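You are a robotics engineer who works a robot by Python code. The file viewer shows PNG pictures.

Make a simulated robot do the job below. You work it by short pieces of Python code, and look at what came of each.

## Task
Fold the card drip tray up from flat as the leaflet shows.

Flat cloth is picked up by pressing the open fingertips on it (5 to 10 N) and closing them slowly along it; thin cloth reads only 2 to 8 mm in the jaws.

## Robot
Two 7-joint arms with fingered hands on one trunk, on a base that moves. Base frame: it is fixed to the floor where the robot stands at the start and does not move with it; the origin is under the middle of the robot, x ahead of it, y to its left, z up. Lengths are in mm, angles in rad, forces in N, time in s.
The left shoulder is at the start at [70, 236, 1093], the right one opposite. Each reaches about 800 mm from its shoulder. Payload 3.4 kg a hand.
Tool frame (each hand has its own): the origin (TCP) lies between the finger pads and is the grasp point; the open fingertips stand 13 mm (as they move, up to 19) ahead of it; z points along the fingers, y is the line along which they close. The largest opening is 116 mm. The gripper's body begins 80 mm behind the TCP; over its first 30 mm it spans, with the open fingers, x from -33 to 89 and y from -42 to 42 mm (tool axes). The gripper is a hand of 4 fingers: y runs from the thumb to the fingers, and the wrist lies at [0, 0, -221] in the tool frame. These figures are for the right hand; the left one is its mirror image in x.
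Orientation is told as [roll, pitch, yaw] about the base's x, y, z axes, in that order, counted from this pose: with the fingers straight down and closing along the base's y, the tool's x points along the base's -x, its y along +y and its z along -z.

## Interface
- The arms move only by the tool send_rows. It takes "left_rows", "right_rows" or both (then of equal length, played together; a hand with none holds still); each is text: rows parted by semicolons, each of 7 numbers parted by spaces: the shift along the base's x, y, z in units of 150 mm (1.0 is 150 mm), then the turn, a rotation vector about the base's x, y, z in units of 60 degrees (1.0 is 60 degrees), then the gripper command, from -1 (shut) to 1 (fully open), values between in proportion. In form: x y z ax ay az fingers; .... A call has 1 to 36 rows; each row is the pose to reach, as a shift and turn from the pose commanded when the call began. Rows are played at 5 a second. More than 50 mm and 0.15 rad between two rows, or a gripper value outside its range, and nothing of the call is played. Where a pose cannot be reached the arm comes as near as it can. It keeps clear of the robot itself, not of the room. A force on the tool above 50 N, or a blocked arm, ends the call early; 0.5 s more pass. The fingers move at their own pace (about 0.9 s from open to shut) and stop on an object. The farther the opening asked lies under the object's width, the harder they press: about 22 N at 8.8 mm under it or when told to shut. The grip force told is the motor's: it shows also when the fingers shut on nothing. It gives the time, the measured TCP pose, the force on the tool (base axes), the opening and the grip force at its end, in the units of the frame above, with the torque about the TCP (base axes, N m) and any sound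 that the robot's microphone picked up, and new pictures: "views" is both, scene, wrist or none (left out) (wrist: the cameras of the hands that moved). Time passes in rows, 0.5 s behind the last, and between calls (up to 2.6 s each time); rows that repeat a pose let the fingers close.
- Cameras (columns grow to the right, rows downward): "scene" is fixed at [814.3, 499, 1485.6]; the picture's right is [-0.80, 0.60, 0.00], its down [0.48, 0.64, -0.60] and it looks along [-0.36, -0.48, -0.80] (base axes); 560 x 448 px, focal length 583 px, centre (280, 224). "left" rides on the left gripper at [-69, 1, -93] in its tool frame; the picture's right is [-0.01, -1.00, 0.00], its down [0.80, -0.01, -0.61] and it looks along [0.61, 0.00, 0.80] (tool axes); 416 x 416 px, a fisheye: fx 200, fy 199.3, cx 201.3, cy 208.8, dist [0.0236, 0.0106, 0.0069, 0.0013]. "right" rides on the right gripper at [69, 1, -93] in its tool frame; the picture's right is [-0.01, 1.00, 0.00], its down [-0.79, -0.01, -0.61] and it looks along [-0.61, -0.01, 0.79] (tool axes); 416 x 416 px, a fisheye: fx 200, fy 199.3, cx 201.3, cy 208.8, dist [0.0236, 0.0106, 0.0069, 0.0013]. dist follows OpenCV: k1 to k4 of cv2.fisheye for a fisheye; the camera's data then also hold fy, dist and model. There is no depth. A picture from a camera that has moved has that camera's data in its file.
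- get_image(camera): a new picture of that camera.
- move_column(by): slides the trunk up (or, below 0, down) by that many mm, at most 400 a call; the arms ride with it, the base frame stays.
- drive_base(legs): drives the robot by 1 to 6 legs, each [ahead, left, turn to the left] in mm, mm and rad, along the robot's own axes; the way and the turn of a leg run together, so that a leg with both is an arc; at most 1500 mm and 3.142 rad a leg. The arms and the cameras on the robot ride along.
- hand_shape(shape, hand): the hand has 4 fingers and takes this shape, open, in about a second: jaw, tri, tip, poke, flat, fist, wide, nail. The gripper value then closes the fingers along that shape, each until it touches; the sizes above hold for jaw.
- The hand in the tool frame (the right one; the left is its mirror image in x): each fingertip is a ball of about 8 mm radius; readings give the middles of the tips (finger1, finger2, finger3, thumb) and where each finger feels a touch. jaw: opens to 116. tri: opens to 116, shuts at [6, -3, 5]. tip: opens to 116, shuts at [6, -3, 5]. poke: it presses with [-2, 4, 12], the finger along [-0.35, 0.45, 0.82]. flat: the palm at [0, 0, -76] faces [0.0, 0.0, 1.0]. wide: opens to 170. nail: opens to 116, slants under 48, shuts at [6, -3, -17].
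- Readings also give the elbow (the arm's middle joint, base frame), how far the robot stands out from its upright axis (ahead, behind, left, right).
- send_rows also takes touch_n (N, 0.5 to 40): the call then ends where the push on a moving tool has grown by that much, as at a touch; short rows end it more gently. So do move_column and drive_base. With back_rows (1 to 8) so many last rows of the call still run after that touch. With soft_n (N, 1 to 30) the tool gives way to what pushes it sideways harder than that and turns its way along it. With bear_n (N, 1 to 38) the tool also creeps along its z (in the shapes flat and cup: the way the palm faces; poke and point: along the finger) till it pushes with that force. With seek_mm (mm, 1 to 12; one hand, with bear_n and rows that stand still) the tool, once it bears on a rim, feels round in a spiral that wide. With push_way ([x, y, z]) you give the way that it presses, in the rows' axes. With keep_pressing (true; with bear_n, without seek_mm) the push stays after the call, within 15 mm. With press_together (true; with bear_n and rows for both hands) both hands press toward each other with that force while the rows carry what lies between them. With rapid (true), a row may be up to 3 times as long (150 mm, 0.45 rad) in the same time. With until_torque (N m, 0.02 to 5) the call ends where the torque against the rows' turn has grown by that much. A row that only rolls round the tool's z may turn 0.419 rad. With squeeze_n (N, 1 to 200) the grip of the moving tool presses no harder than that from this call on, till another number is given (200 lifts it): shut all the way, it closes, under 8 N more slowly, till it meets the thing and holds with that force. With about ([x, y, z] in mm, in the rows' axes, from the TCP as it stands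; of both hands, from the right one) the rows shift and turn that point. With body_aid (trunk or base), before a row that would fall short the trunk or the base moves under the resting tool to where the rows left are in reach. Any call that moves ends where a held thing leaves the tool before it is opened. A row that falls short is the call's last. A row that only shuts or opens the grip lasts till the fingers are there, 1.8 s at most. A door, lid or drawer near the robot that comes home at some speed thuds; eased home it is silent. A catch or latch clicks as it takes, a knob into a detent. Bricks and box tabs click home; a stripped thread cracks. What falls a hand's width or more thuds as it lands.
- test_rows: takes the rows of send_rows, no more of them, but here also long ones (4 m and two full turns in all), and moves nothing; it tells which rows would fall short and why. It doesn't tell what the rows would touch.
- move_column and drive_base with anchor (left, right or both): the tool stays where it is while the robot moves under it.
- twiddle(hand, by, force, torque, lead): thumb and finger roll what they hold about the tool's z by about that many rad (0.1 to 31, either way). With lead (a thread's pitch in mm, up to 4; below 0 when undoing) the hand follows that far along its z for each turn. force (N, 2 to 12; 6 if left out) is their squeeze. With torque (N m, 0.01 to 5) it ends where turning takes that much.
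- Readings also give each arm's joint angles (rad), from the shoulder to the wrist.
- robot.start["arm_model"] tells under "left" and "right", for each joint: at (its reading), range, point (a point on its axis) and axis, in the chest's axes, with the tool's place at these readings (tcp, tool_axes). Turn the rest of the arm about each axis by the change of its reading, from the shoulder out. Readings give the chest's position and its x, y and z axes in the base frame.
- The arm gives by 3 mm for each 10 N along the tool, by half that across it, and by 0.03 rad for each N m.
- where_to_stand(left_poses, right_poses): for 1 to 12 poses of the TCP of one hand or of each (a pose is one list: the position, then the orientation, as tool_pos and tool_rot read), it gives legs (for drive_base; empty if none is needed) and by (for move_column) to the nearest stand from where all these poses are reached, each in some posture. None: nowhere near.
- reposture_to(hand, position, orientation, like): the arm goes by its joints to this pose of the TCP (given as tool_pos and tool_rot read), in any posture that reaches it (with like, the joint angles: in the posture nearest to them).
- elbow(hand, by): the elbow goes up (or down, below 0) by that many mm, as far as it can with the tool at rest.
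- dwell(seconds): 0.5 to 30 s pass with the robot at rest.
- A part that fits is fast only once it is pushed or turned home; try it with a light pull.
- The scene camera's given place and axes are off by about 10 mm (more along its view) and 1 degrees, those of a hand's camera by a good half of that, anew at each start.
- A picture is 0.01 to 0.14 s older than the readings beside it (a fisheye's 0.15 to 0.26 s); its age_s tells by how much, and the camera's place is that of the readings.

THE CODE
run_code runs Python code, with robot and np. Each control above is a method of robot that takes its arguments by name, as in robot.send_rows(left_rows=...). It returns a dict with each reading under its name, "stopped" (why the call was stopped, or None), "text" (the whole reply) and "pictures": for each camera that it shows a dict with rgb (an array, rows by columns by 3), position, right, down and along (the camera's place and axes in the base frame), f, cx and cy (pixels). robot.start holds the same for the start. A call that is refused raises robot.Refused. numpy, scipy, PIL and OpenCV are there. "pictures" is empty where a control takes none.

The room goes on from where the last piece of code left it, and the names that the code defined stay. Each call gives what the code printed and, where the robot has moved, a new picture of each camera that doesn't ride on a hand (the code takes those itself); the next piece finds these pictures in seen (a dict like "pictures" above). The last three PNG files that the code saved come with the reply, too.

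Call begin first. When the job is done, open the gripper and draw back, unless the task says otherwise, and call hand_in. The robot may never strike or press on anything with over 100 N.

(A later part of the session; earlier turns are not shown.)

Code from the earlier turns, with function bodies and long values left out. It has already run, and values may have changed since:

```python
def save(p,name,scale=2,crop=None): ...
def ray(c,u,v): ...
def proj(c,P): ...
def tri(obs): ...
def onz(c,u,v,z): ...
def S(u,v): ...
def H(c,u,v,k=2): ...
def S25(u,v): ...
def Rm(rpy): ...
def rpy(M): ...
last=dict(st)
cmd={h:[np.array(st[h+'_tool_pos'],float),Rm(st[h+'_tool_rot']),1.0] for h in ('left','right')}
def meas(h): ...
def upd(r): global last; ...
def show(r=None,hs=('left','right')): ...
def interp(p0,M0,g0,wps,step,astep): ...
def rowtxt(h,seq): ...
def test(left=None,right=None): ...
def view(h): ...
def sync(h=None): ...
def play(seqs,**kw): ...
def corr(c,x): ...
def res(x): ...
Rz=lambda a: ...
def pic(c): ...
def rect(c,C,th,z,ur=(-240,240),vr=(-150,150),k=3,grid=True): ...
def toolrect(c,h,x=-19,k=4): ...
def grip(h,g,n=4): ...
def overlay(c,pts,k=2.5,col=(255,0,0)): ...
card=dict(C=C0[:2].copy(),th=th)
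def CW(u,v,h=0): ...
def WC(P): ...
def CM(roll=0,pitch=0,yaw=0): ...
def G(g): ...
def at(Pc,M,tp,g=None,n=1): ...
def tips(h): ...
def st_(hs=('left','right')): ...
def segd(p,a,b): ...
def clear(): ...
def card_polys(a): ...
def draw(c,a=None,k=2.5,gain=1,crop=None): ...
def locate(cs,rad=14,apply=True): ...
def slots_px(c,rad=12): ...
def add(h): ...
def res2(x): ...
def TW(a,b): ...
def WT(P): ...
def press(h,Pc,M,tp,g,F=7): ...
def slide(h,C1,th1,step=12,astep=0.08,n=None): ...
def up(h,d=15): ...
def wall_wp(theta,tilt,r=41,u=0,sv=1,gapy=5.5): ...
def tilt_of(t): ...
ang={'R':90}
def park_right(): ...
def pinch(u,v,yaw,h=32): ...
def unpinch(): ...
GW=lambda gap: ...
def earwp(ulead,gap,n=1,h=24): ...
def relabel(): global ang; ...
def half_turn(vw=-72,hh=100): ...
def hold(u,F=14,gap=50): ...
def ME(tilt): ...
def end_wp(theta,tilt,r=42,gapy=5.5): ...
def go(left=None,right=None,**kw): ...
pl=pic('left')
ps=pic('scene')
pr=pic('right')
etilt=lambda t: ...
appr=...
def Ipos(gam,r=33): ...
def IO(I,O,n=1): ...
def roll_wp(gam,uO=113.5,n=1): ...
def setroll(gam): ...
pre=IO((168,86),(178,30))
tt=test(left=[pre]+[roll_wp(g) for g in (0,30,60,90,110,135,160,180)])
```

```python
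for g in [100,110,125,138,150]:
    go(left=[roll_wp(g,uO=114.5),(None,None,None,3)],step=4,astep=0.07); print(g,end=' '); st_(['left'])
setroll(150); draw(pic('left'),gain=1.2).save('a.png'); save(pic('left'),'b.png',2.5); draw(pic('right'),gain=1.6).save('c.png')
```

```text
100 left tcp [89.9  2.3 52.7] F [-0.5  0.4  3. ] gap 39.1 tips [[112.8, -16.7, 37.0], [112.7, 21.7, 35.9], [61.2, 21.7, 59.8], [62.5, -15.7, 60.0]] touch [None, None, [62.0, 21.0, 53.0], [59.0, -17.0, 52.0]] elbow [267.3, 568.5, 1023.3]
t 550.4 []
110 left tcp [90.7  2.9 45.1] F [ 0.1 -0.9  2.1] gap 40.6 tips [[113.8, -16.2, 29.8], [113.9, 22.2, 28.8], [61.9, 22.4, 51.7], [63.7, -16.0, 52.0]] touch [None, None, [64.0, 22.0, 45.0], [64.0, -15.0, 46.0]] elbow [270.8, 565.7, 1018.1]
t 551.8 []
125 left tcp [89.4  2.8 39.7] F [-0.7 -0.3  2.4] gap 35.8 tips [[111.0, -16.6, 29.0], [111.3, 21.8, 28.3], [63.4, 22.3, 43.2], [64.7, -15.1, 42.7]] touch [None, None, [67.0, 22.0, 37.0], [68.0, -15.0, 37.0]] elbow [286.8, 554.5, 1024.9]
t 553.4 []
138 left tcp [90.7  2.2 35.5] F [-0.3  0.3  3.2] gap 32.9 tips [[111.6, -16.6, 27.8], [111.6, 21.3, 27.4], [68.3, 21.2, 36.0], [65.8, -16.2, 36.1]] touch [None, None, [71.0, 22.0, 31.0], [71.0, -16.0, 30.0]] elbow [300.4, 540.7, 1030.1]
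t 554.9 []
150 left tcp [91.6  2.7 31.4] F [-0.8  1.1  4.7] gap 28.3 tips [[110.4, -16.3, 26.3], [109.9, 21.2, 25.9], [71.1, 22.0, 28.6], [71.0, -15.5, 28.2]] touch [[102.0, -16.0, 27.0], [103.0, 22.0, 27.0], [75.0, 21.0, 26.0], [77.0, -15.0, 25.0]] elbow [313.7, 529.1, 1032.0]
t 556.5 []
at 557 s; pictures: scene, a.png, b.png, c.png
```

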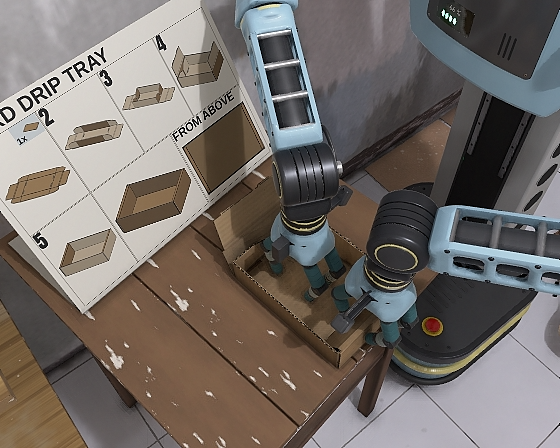

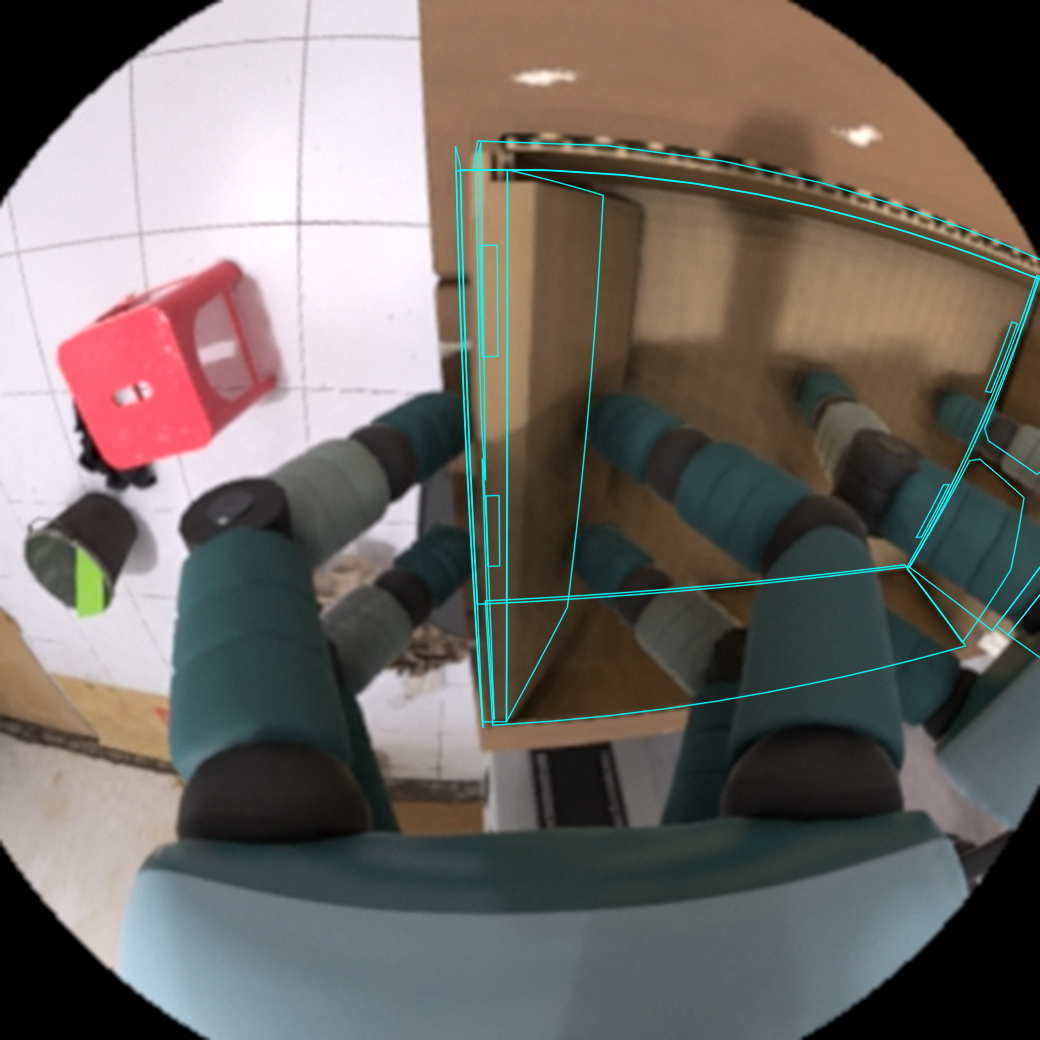

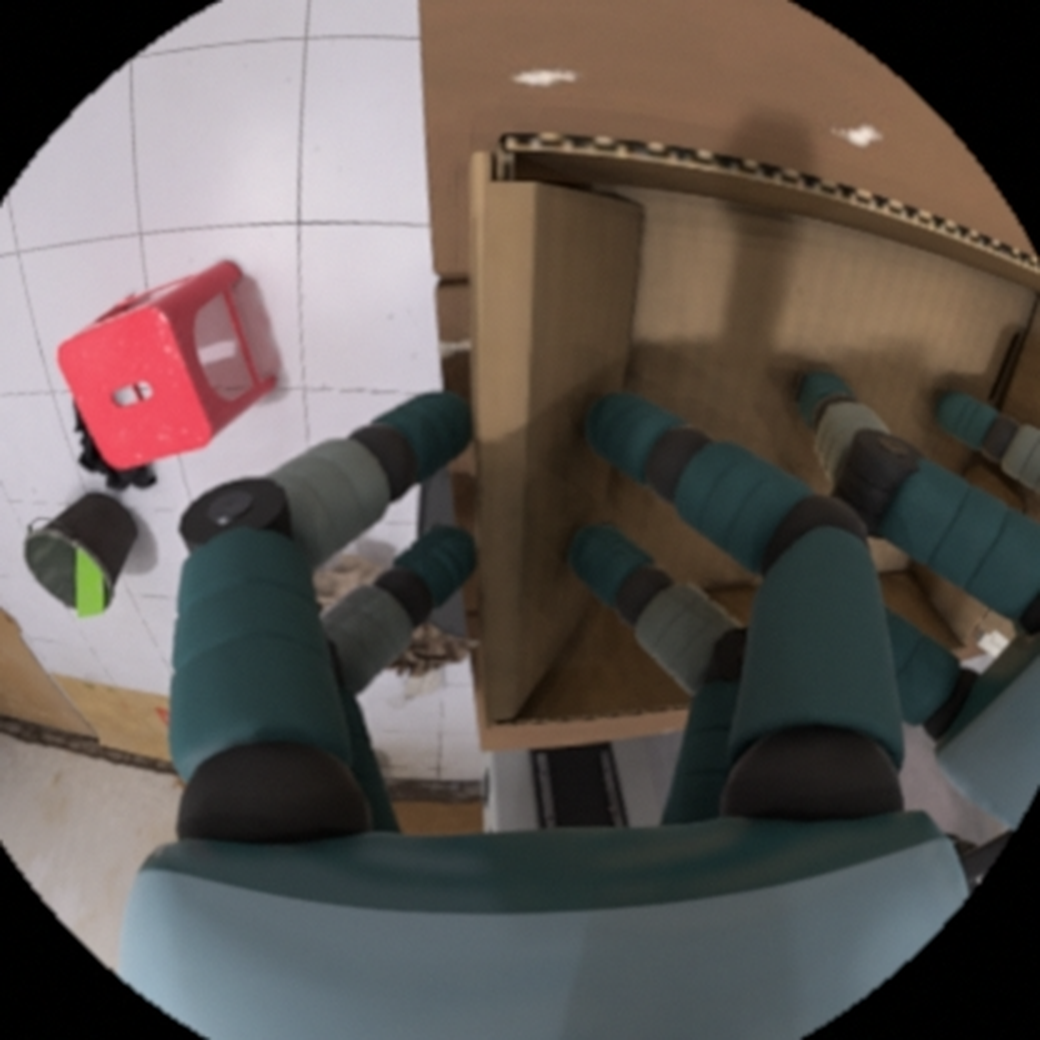

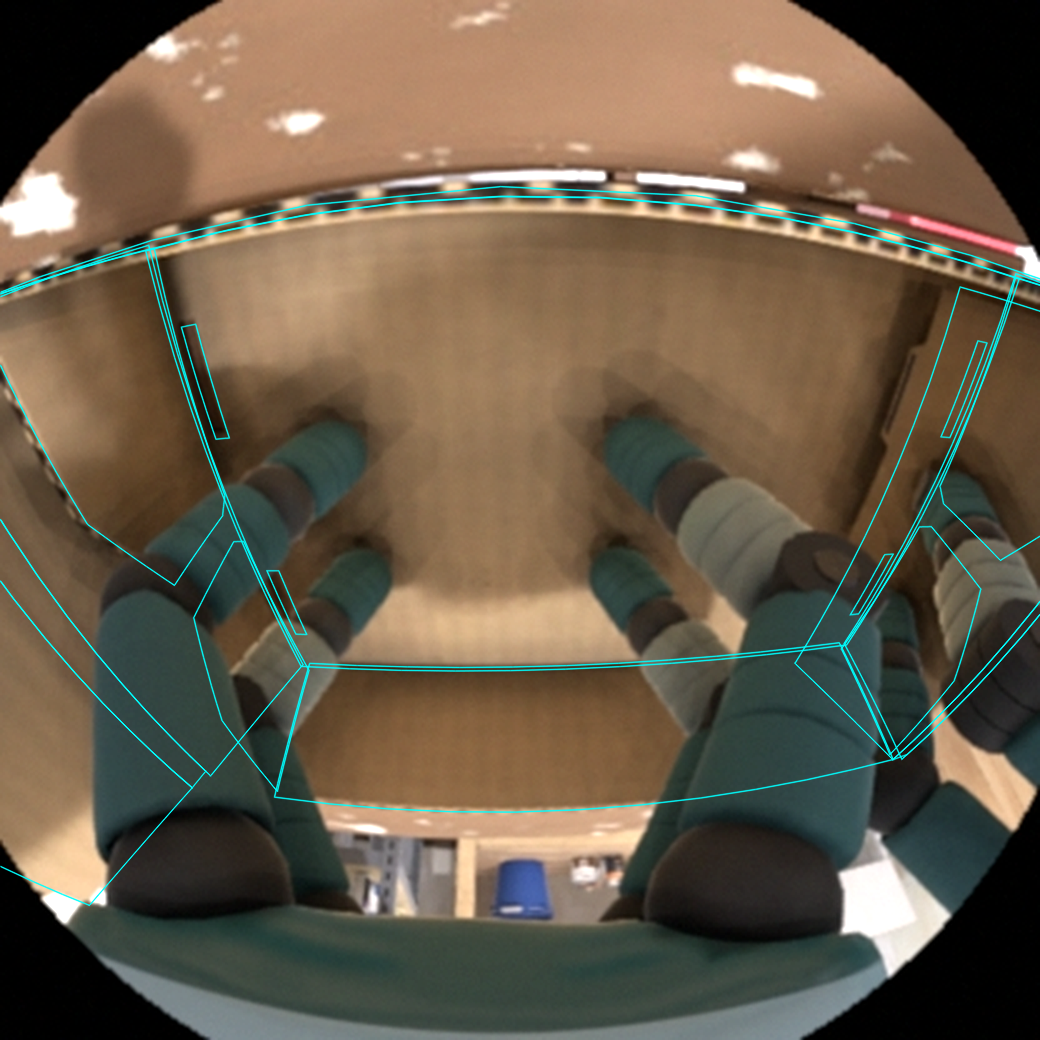

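```python
for g in [158,166,173,180]:
    go(left=[roll_wp(g,uO=114),(None,None,None,4)],step=3,astep=0.07); print(g,end=' '); st_(['left']); print(last['left_grip_force'])
save(pic('left'),'b.png',2.5); setroll(180); draw(pic('right'),gain=1.6).save('c.png')
```

```text
158 left tcp [91.7  1.8 28.6] F [ 1.6 -0.1  1.3] gap 24.6 tips [[106.1, -17.6, 24.6], [106.2, 20.4, 25.1], [75.4, 20.5, 26.0], [74.1, -17.7, 26.0]] touch [[101.0, -17.0, 25.0], [101.0, 20.0, 26.0], [80.0, 21.0, 23.0], [81.0, -17.0, 24.0]] elbow [319.7, 522.5, 1033.3]
t 558.2 []
6.4
166 left tcp [94.5  2.2 27.8] F [-1.3 -1.3  5.4] gap 23.9 tips [[108.6, -17.1, 25.9], [109.0, 21.1, 24.6], [78.4, 21.4, 24.8], [77.0, -17.3, 24.7]] touch [[103.0, -16.0, 26.0], [103.0, 21.0, 26.0], [84.0, 22.0, 23.0], [83.0, -17.0, 23.0]] elbow [324.1, 518.8, 1029.6]
t 559.8 []
10.9
173 left tcp [94.8  2.2 27.4] F [-3.8 -0.8  6.9] gap 23.9 tips [[107.9, -16.9, 25.8], [108.7, 21.7, 25.8], [80.0, 21.2, 23.1], [78.9, -17.2, 25.2]] touch [[103.0, -15.0, 25.0], [104.0, 22.0, 26.0], [84.0, 21.0, 22.0], [84.0, -17.0, 23.0]] elbow [327.7, 514.2, 1033.4]
t 561.5 []
22.2
180 left tcp [94.9  2.1 27.4] F [-6.2  0.2 10.1] gap 23.9 tips [[108.0, -16.9, 25.9], [108.8, 21.7, 26.0], [80.2, 21.2, 22.9], [79.1, -17.2, 24.9]] touch [[103.0, -15.0, 26.0], [104.0, 21.0, 26.0], [85.0, 21.0, 21.0], [84.0, -17.0, 23.0]] elbow [331.5, 510.8, 1034.5]
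t 563.1 []
22.1
at 563 s; pictures: scene, b.png, c.png
```

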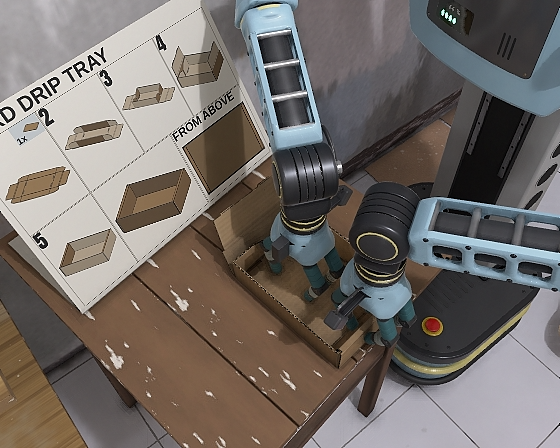

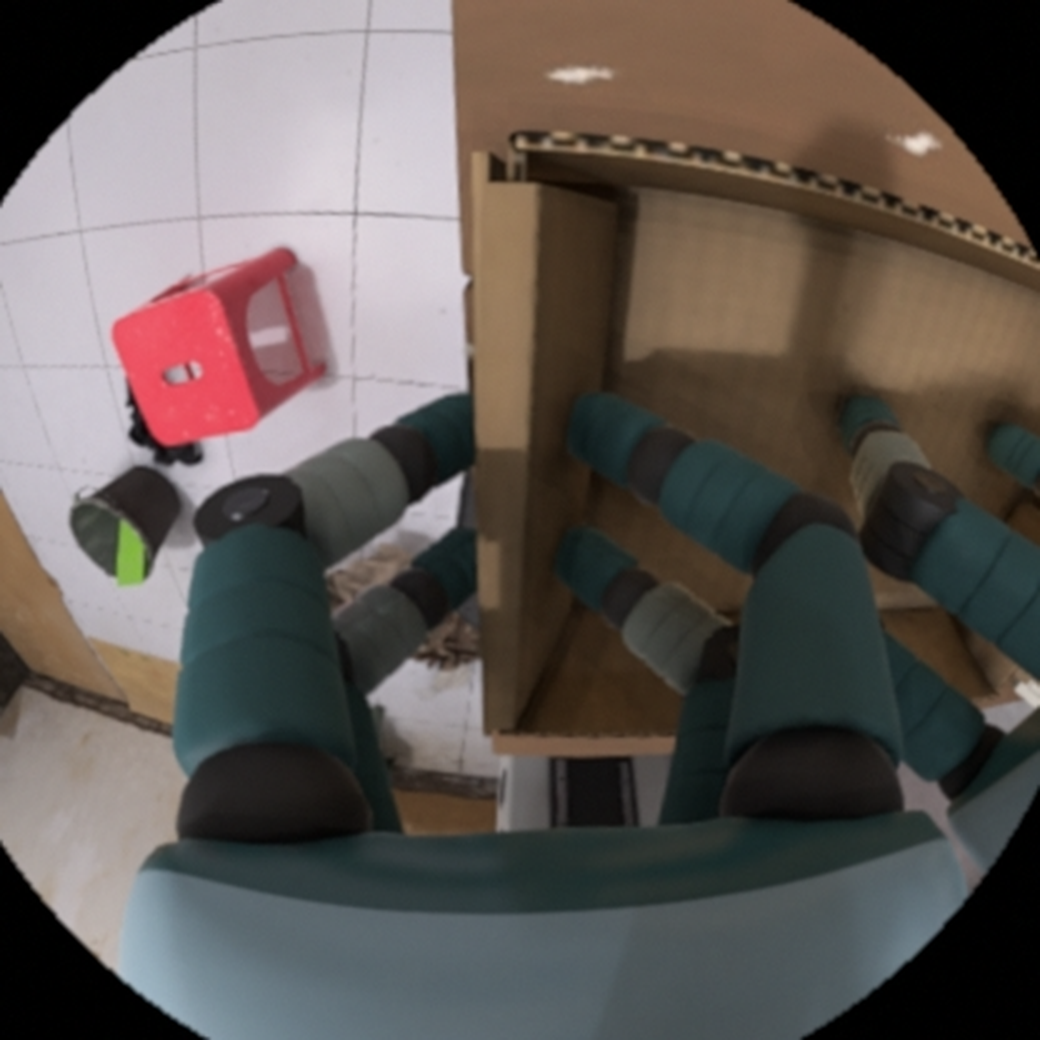

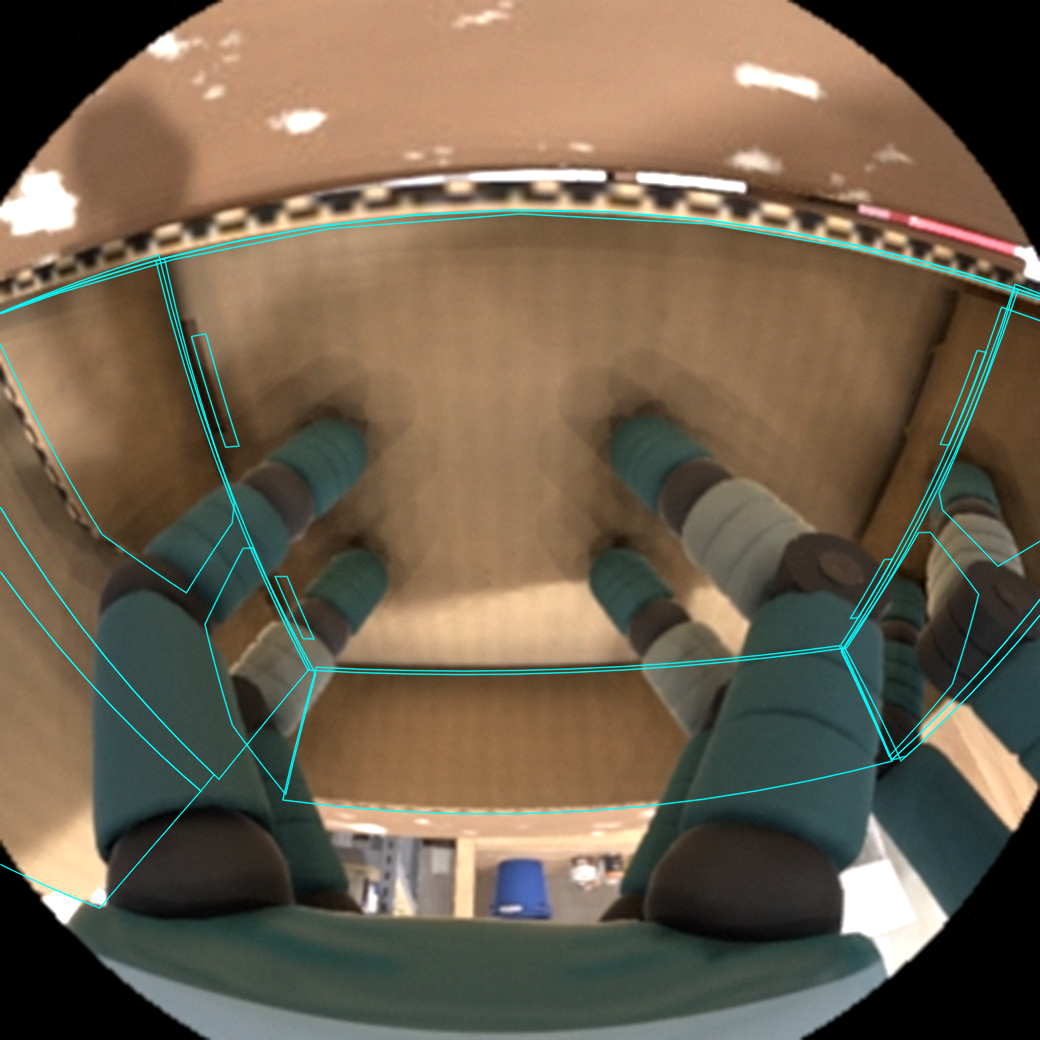

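```python
for dh in [2,2,2,2,2]:
    go(left=[(cmd['left'][0]+[0,0,dh],None,None,1),(None,None,None,4)]); st_(['left']); print(last['left_grip_force'],last['left_wrist_torque'])
    if last['left_finger_gap']<16 or last['left_contact_force'][2]<-3: break
st_(['right'])
save(pic('left'),'b.png',2.5); draw(pic('right'),gain=1.6).save('c.png')
```

```text
left tcp [95.2  1.2 27.9] F [-6.3  0.6  5.8] gap 23.8 tips [[108.3, -17.9, 26.4], [107.9, 19.7, 26.9], [80.5, 20.3, 23.4], [79.3, -18.2, 25.4]] touch [[103.0, -17.0, 27.0], [103.0, 19.0, 27.0], [85.0, 20.0, 23.0], [84.0, -18.0, 23.0]] elbow [328.2, 513.9, 1033.1]
t 564.8 []
21.8 [-0.38, -0.04, 0.03]
left tcp [95.4  1.2 28.1] F [-6.   0.6 -0.1] gap 23.7 tips [[108.5, -17.9, 26.6], [108.0, 19.7, 27.1], [78.5, 20.3, 24.8], [79.5, -18.2, 25.5]] touch [[103.0, -16.0, 26.0], [103.0, 20.0, 27.0], [85.0, 20.0, 23.0], [84.0, -18.0, 24.0]] elbow [328.2, 513.9, 1033.1]
t 566.4 []
21.8 [-0.38, -0.03, 0.04]
left tcp [96.3  1.4 29. ] F [-3.2 -0.  -0.3] gap 22.4 tips [[107.7, -17.4, 26.9], [108.8, 20.2, 27.8], [82.5, 20.6, 24.6], [82.1, -17.9, 26.3]] touch [[102.0, -17.0, 28.0], [104.0, 20.0, 27.0], [86.0, 19.0, 25.0], [87.0, -18.0, 24.0]] elbow [330.0, 512.9, 1031.9]
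t 568.1 []
21.2 [-0.28, -0.02, -0.01]
left tcp [99.6  1.1 30.6] F [ 4.  -0.6 -1.5] gap 18.6 tips [[107.8, -17.6, 31.3], [108.3, 19.8, 30.5], [87.7, 19.3, 26.6], [88.1, -18.8, 27.4]] touch [[103.0, -17.0, 31.0], [103.0, 20.0, 31.0], [94.0, 19.0, 28.0], [92.0, -19.0, 28.0]] elbow [326.1, 512.9, 1037.4]
t 569.8 []
18.5 [-0.03, 0.04, 0.06]
left tcp [99.4  1.2 30.9] F [ 2.4 -0.2 -2. ] gap 19.2 tips [[107.6, -17.5, 31.6], [108.1, 19.9, 30.8], [88.7, 20.2, 28.2], [87.9, -18.7, 27.7]] touch [[103.0, -16.0, 31.0], [102.0, 20.0, 31.0], [94.0, 19.0, 27.0], [92.0, -18.0, 29.0]] elbow [326.3, 511.7, 1035.3]
t 571.4 []
18.3 [-0.04, -0.02, 0.05]
right tcp [-33.1   0.7  14.5] F [-4.1  1.7 17.5] gap 50.0 tips [[-0.9, 19.0, 10.8], [-0.8, -19.2, 11.2], [-66.1, -18.8, 10.1], [-65.6, 18.5, 9.5]] touch [[2.0, 20.0, 2.0], [3.0, -18.0, 3.0], [-69.0, -17.0, 1.0], [-68.0, 23.0, 0.0]] elbow [386.4, -96.5, 1079.8]
t 571.4 []
at 571 s; pictures: scene, b.png, c.png
```

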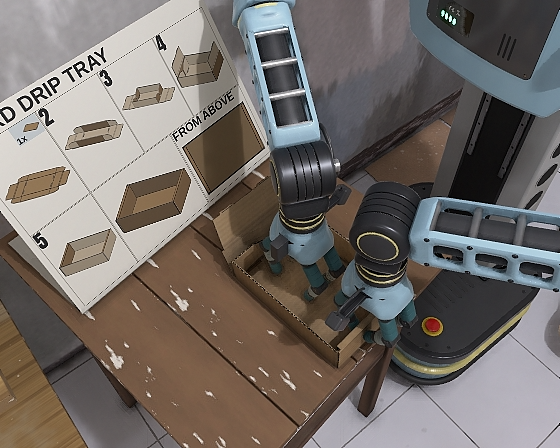

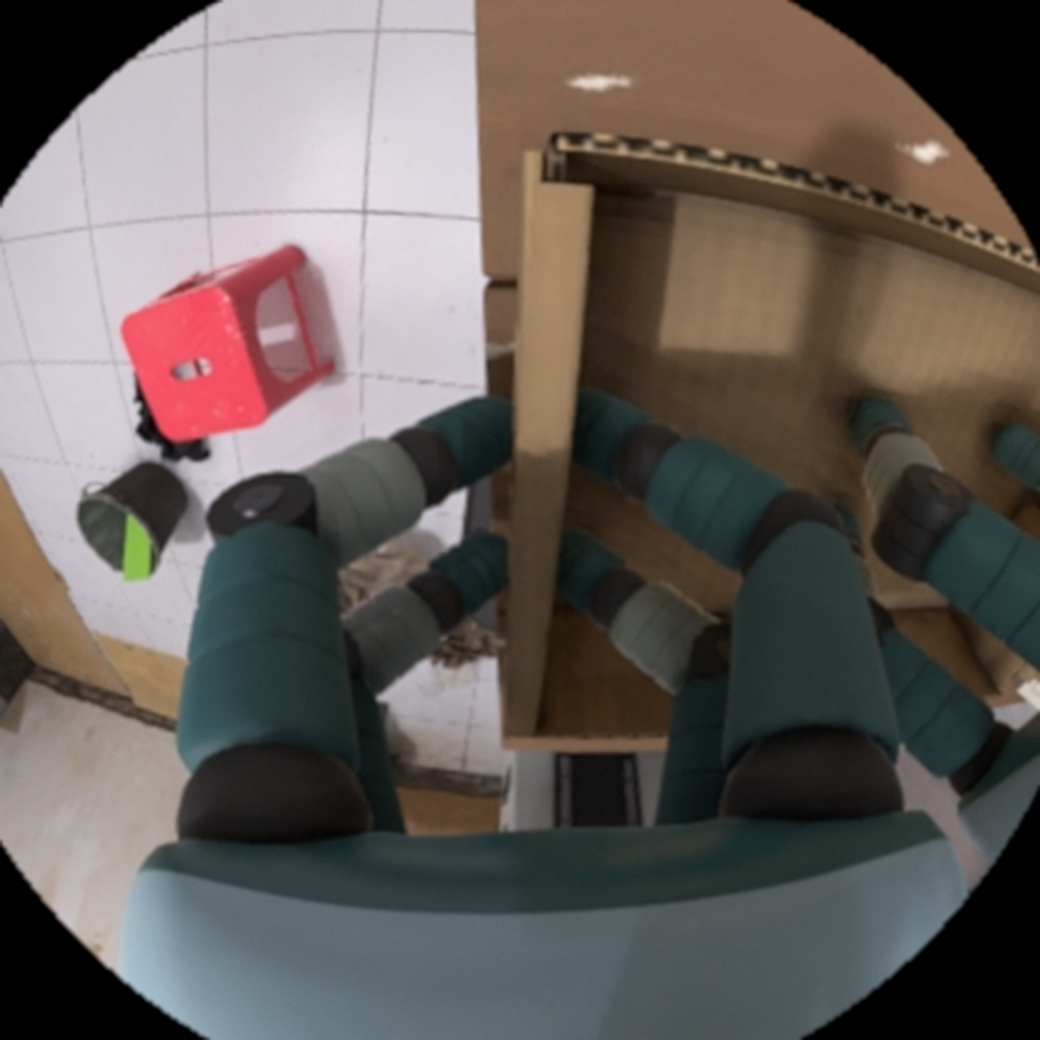

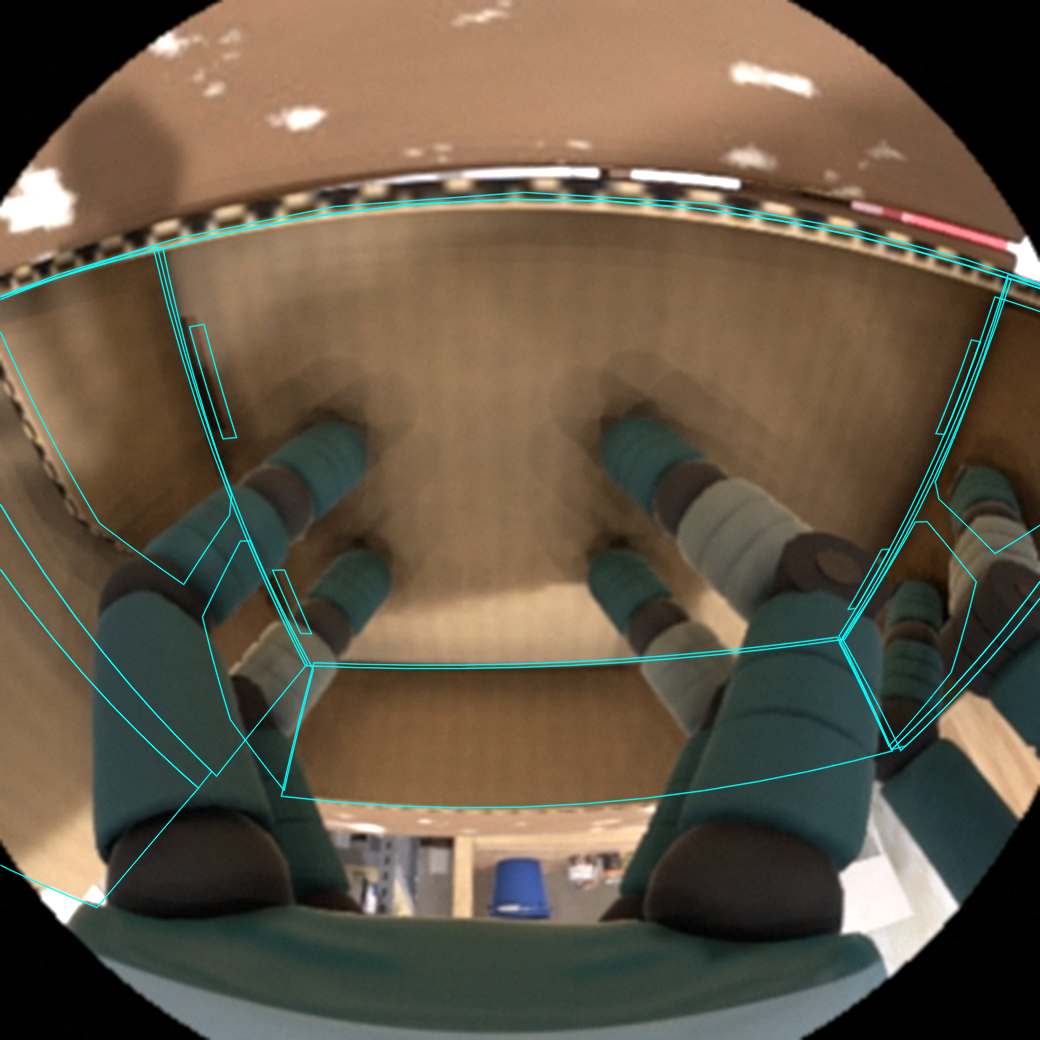

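```python
for dh in [-2,-2,-2]:
    r=go(left=[(cmd['left'][0]+[0,0,dh],None,None,1),(None,None,None,4)]); st_(['left'])
    if last['left_contact_force'][2]>5: break
print(r['text'][-500:])
go(left=[(cmd['left'][0]+[0,0,2],None,None,1)])
for g in [22,30,40]:
    go(left=[(None,None,G(g),2),(None,None,None,4)]); st_(['left'])
save(pic('left'),'b.png',2.5); save(np.clip(pic('right')['rgb']*1.7,0,255).astype(np.uint8),'c.png',2.5)
```

```text
left tcp [99.5  1.6 29.9] F [ 3.8  0.8 -0.7] gap 18.8 tips [[107.6, -17.1, 30.6], [108.2, 20.3, 29.8], [88.8, 20.6, 27.2], [87.9, -18.3, 26.7]] touch [[103.0, -16.0, 30.0], [103.0, 21.0, 28.0], [93.0, 19.0, 26.0], [93.0, -18.0, 28.0]] elbow [327.8, 515.5, 1033.6]
t 573.1 []
left tcp [99.6  2.1 27.9] F [ 5.2 -0.5  0.3] gap 18.8 tips [[107.8, -16.6, 28.6], [108.3, 20.8, 27.8], [88.9, 21.1, 25.2], [88.1, -16.8, 25.0]] touch [[103.0, -16.0, 28.0], [104.0, 21.0, 27.0], [94.0, 20.0, 25.0], [93.0, -17.0, 26.0]] elbow [326.8, 511.1, 1029.4]
t 574.7 []
left tcp [99.   1.7 27.1] F [3.7 0.6 0.8] gap 19.0 tips [[107.1, -17.0, 27.8], [107.7, 20.4, 27.0], [88.3, 20.7, 24.5], [87.4, -17.2, 24.2]] touch [[102.0, -17.0, 27.0], [103.0, 20.0, 25.0], [93.0, 20.0, 25.0], [94.0, -18.0, 25.0]] elbow [329.2, 511.8, 1031.7]
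t 576.4 []
right_touch: [[19.1, 36.8, 13.8], [-17.3, 35.3, 13.4], [-19.2, -36.5, 14.0], -]
right_joint angles: [1.766, -0.058, -2.114, 1.25, -1.175, 1.122, 2.599]
right_elbow: [383.6, -94.5, 1077.6]
left joints allow a turn about the tool's z of: [2.618, -3.316]
trunk travel left (down, up): [-547.0, 393.0]
robot x, y, heading: [46.4, 98.7, 0.0]
stands out: [555.0, 263.0, 480.0, 296.0]
chest position: [48.1, 103.9, 1039.6]
chest axes: [[1.0, -0.0009, -0.0018], [0.0009, 1.0, -0.0017], [0.0018, 0.0017, 1.0]]
SOUND ['heard: click, click']
left tcp [98.4  1.6 31.3] F [-0.2 -1.2  0.3] gap 21.6 tips [[109.5, -17.5, 30.1], [109.2, 20.2, 30.4], [86.3, 20.6, 28.5], [84.7, -17.1, 28.5]] touch [[101.0, -17.0, 32.0], [102.0, 21.0, 30.0], [92.0, 19.0, 29.0], [91.0, -17.0, 28.0]] elbow [326.7, 513.4, 1032.0]
t 580.9 ['heard: click, click']
left tcp [98.3  1.8 31.1] F [-0.   0.4  0. ] gap 28.3 tips [[120.5, -17.1, 27.3], [120.2, 21.3, 27.5], [75.2, 20.9, 24.8], [75.5, -16.3, 24.9]] touch None elbow [326.7, 513.4, 1032.0]
t 582.6 []
left tcp [98.2  1.8 31.2] F [ 0.4 -0.3 -0.2] gap 39.0 tips [[126.4, -17.2, 28.1], [125.9, 20.4, 27.7], [70.6, 20.8, 24.2], [71.2, -16.1, 24.8]] touch None elbow [326.7, 513.4, 1032.0]
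t 584.8 []
at 585 s; pictures: scene, b.png, c.png
```

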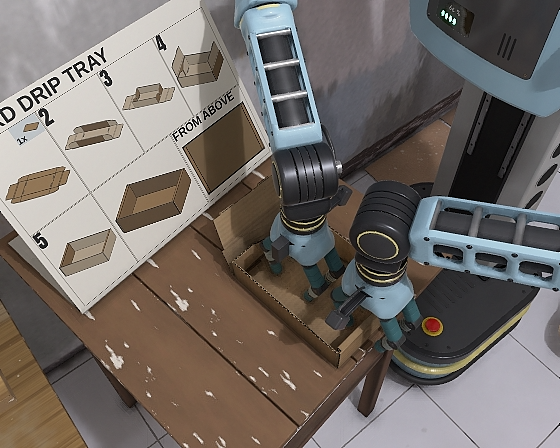

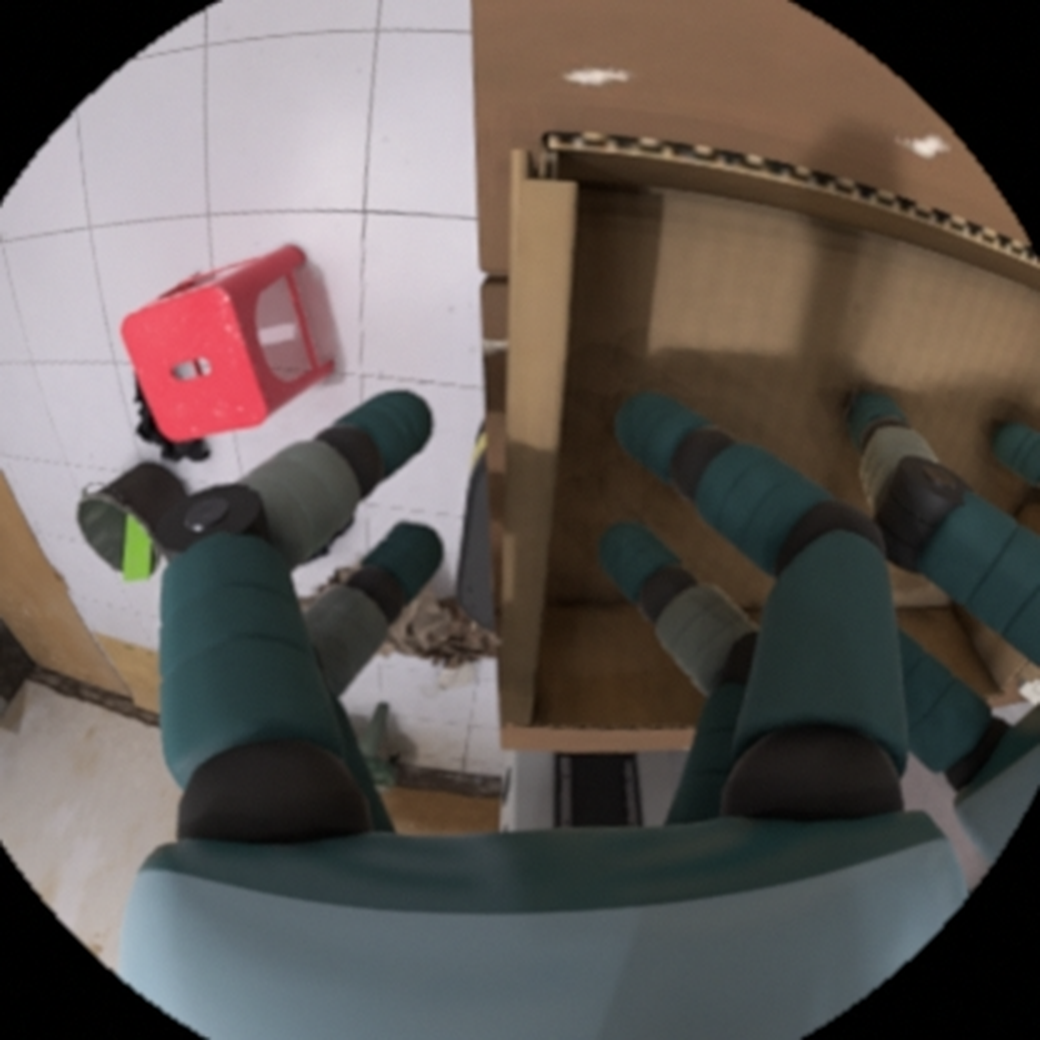

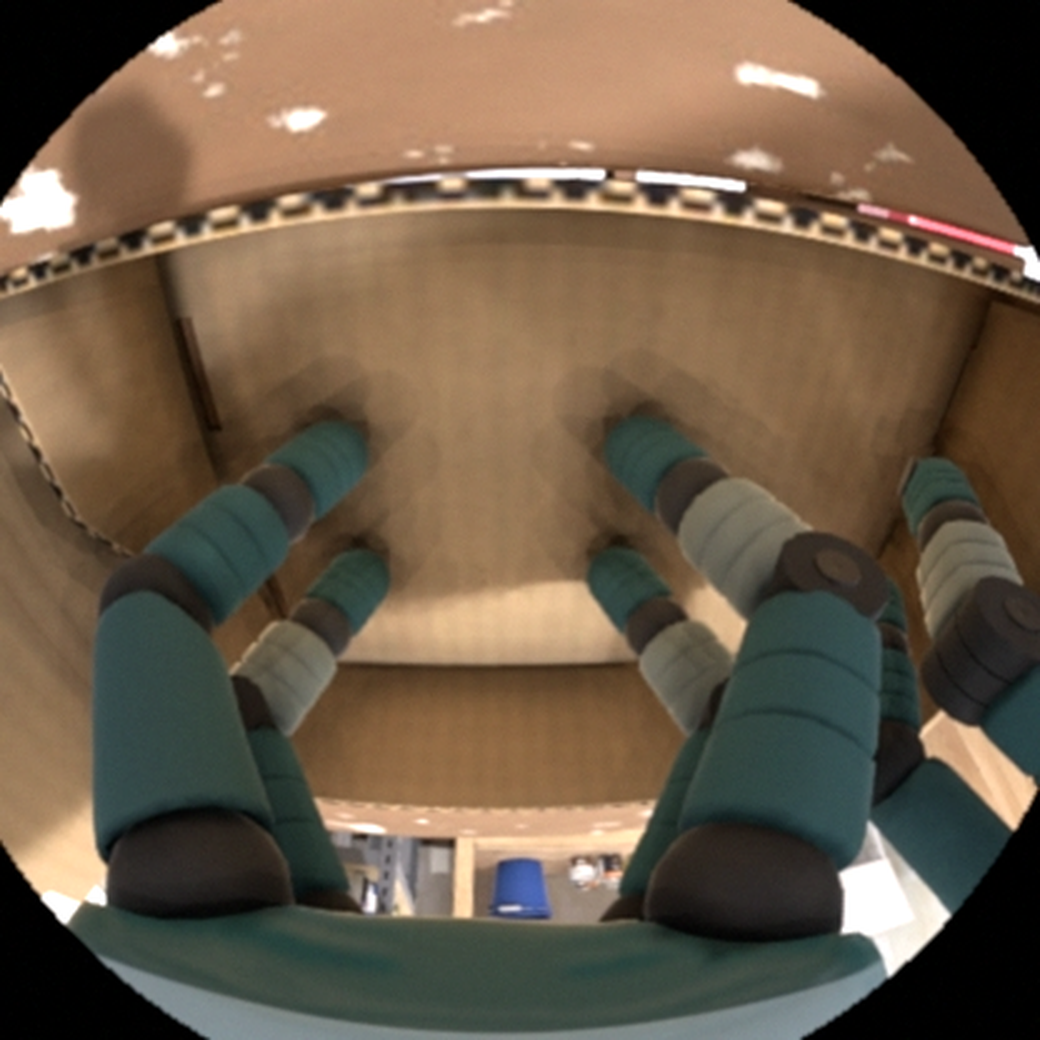

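```python
up('left',70); go(left=[at((180,0,160),ME(0),(0,0,5),G(30))])
card['C']=CW(-1,0)[:2]
half_turn(vw=-71)
go(left=[at((60,30,180),CM(yaw=0),(0,0,5),1),at((90,0,170),CM(yaw=0),(0,0,5),1),(None,None,None,3)]); pl=pic('left')
go(left=[at((250,0,170),ME(10),(0,0,5),G(41))]); ps=pic('scene')
draw(pl,k=4,crop=(90,80,320,330)).save('a.png'); draw(ps,k=5,crop=(200,160,470,430)).save('b.png'); save(ps,'c.png',5,(200,160,470,430))
```

```text
clear 206 [317.5, -260.4, 1182.3]
left tcp [ -2.3 -68.5  37.7] F [-0.5  0.7 -0.1] gap 0.0 tips [[-22.0, -75.8, 33.5], [16.8, -75.8, 33.5], [16.5, -61.7, 33.1], [-20.9, -61.4, 34.1]] touch [[-22.0, -70.0, 34.0], [17.0, -70.0, 34.0], [17.0, -68.0, 34.0], [-22.0, -67.0, 33.0]] elbow [378.7, 413.8, 1023.7]
t 601.8 []
left tcp [  2.7 -72.2  41. ] F [ 0.8  0.  -0.4] gap 0.0 tips [[-17.0, -79.6, 36.8], [21.8, -79.4, 36.9], [21.5, -65.3, 36.4], [-15.9, -65.2, 37.3]] touch [[-16.0, -74.0, 37.0], [22.0, -76.0, 37.0], [22.0, -72.0, 37.0], [-16.0, -70.0, 38.0]] elbow [326.9, 514.2, 1030.7]
t 611.0 []
left tcp [  1.4 -72.6  40.8] F [ 0.3 -0.4 -0.3] gap 0.0 tips [[-17.4, -79.0, 36.3], [20.5, -79.8, 36.7], [20.2, -65.8, 36.2], [-17.9, -64.3, 35.4]] touch [[-16.0, -74.0, 37.0], [20.0, -75.0, 37.0], [20.0, -72.0, 37.0], [-18.0, -71.0, 35.0]] elbow [358.6, 468.4, 1018.6]
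t 615.5 []
at 626 s; pictures: scene, a.png, b.png, c.png
```

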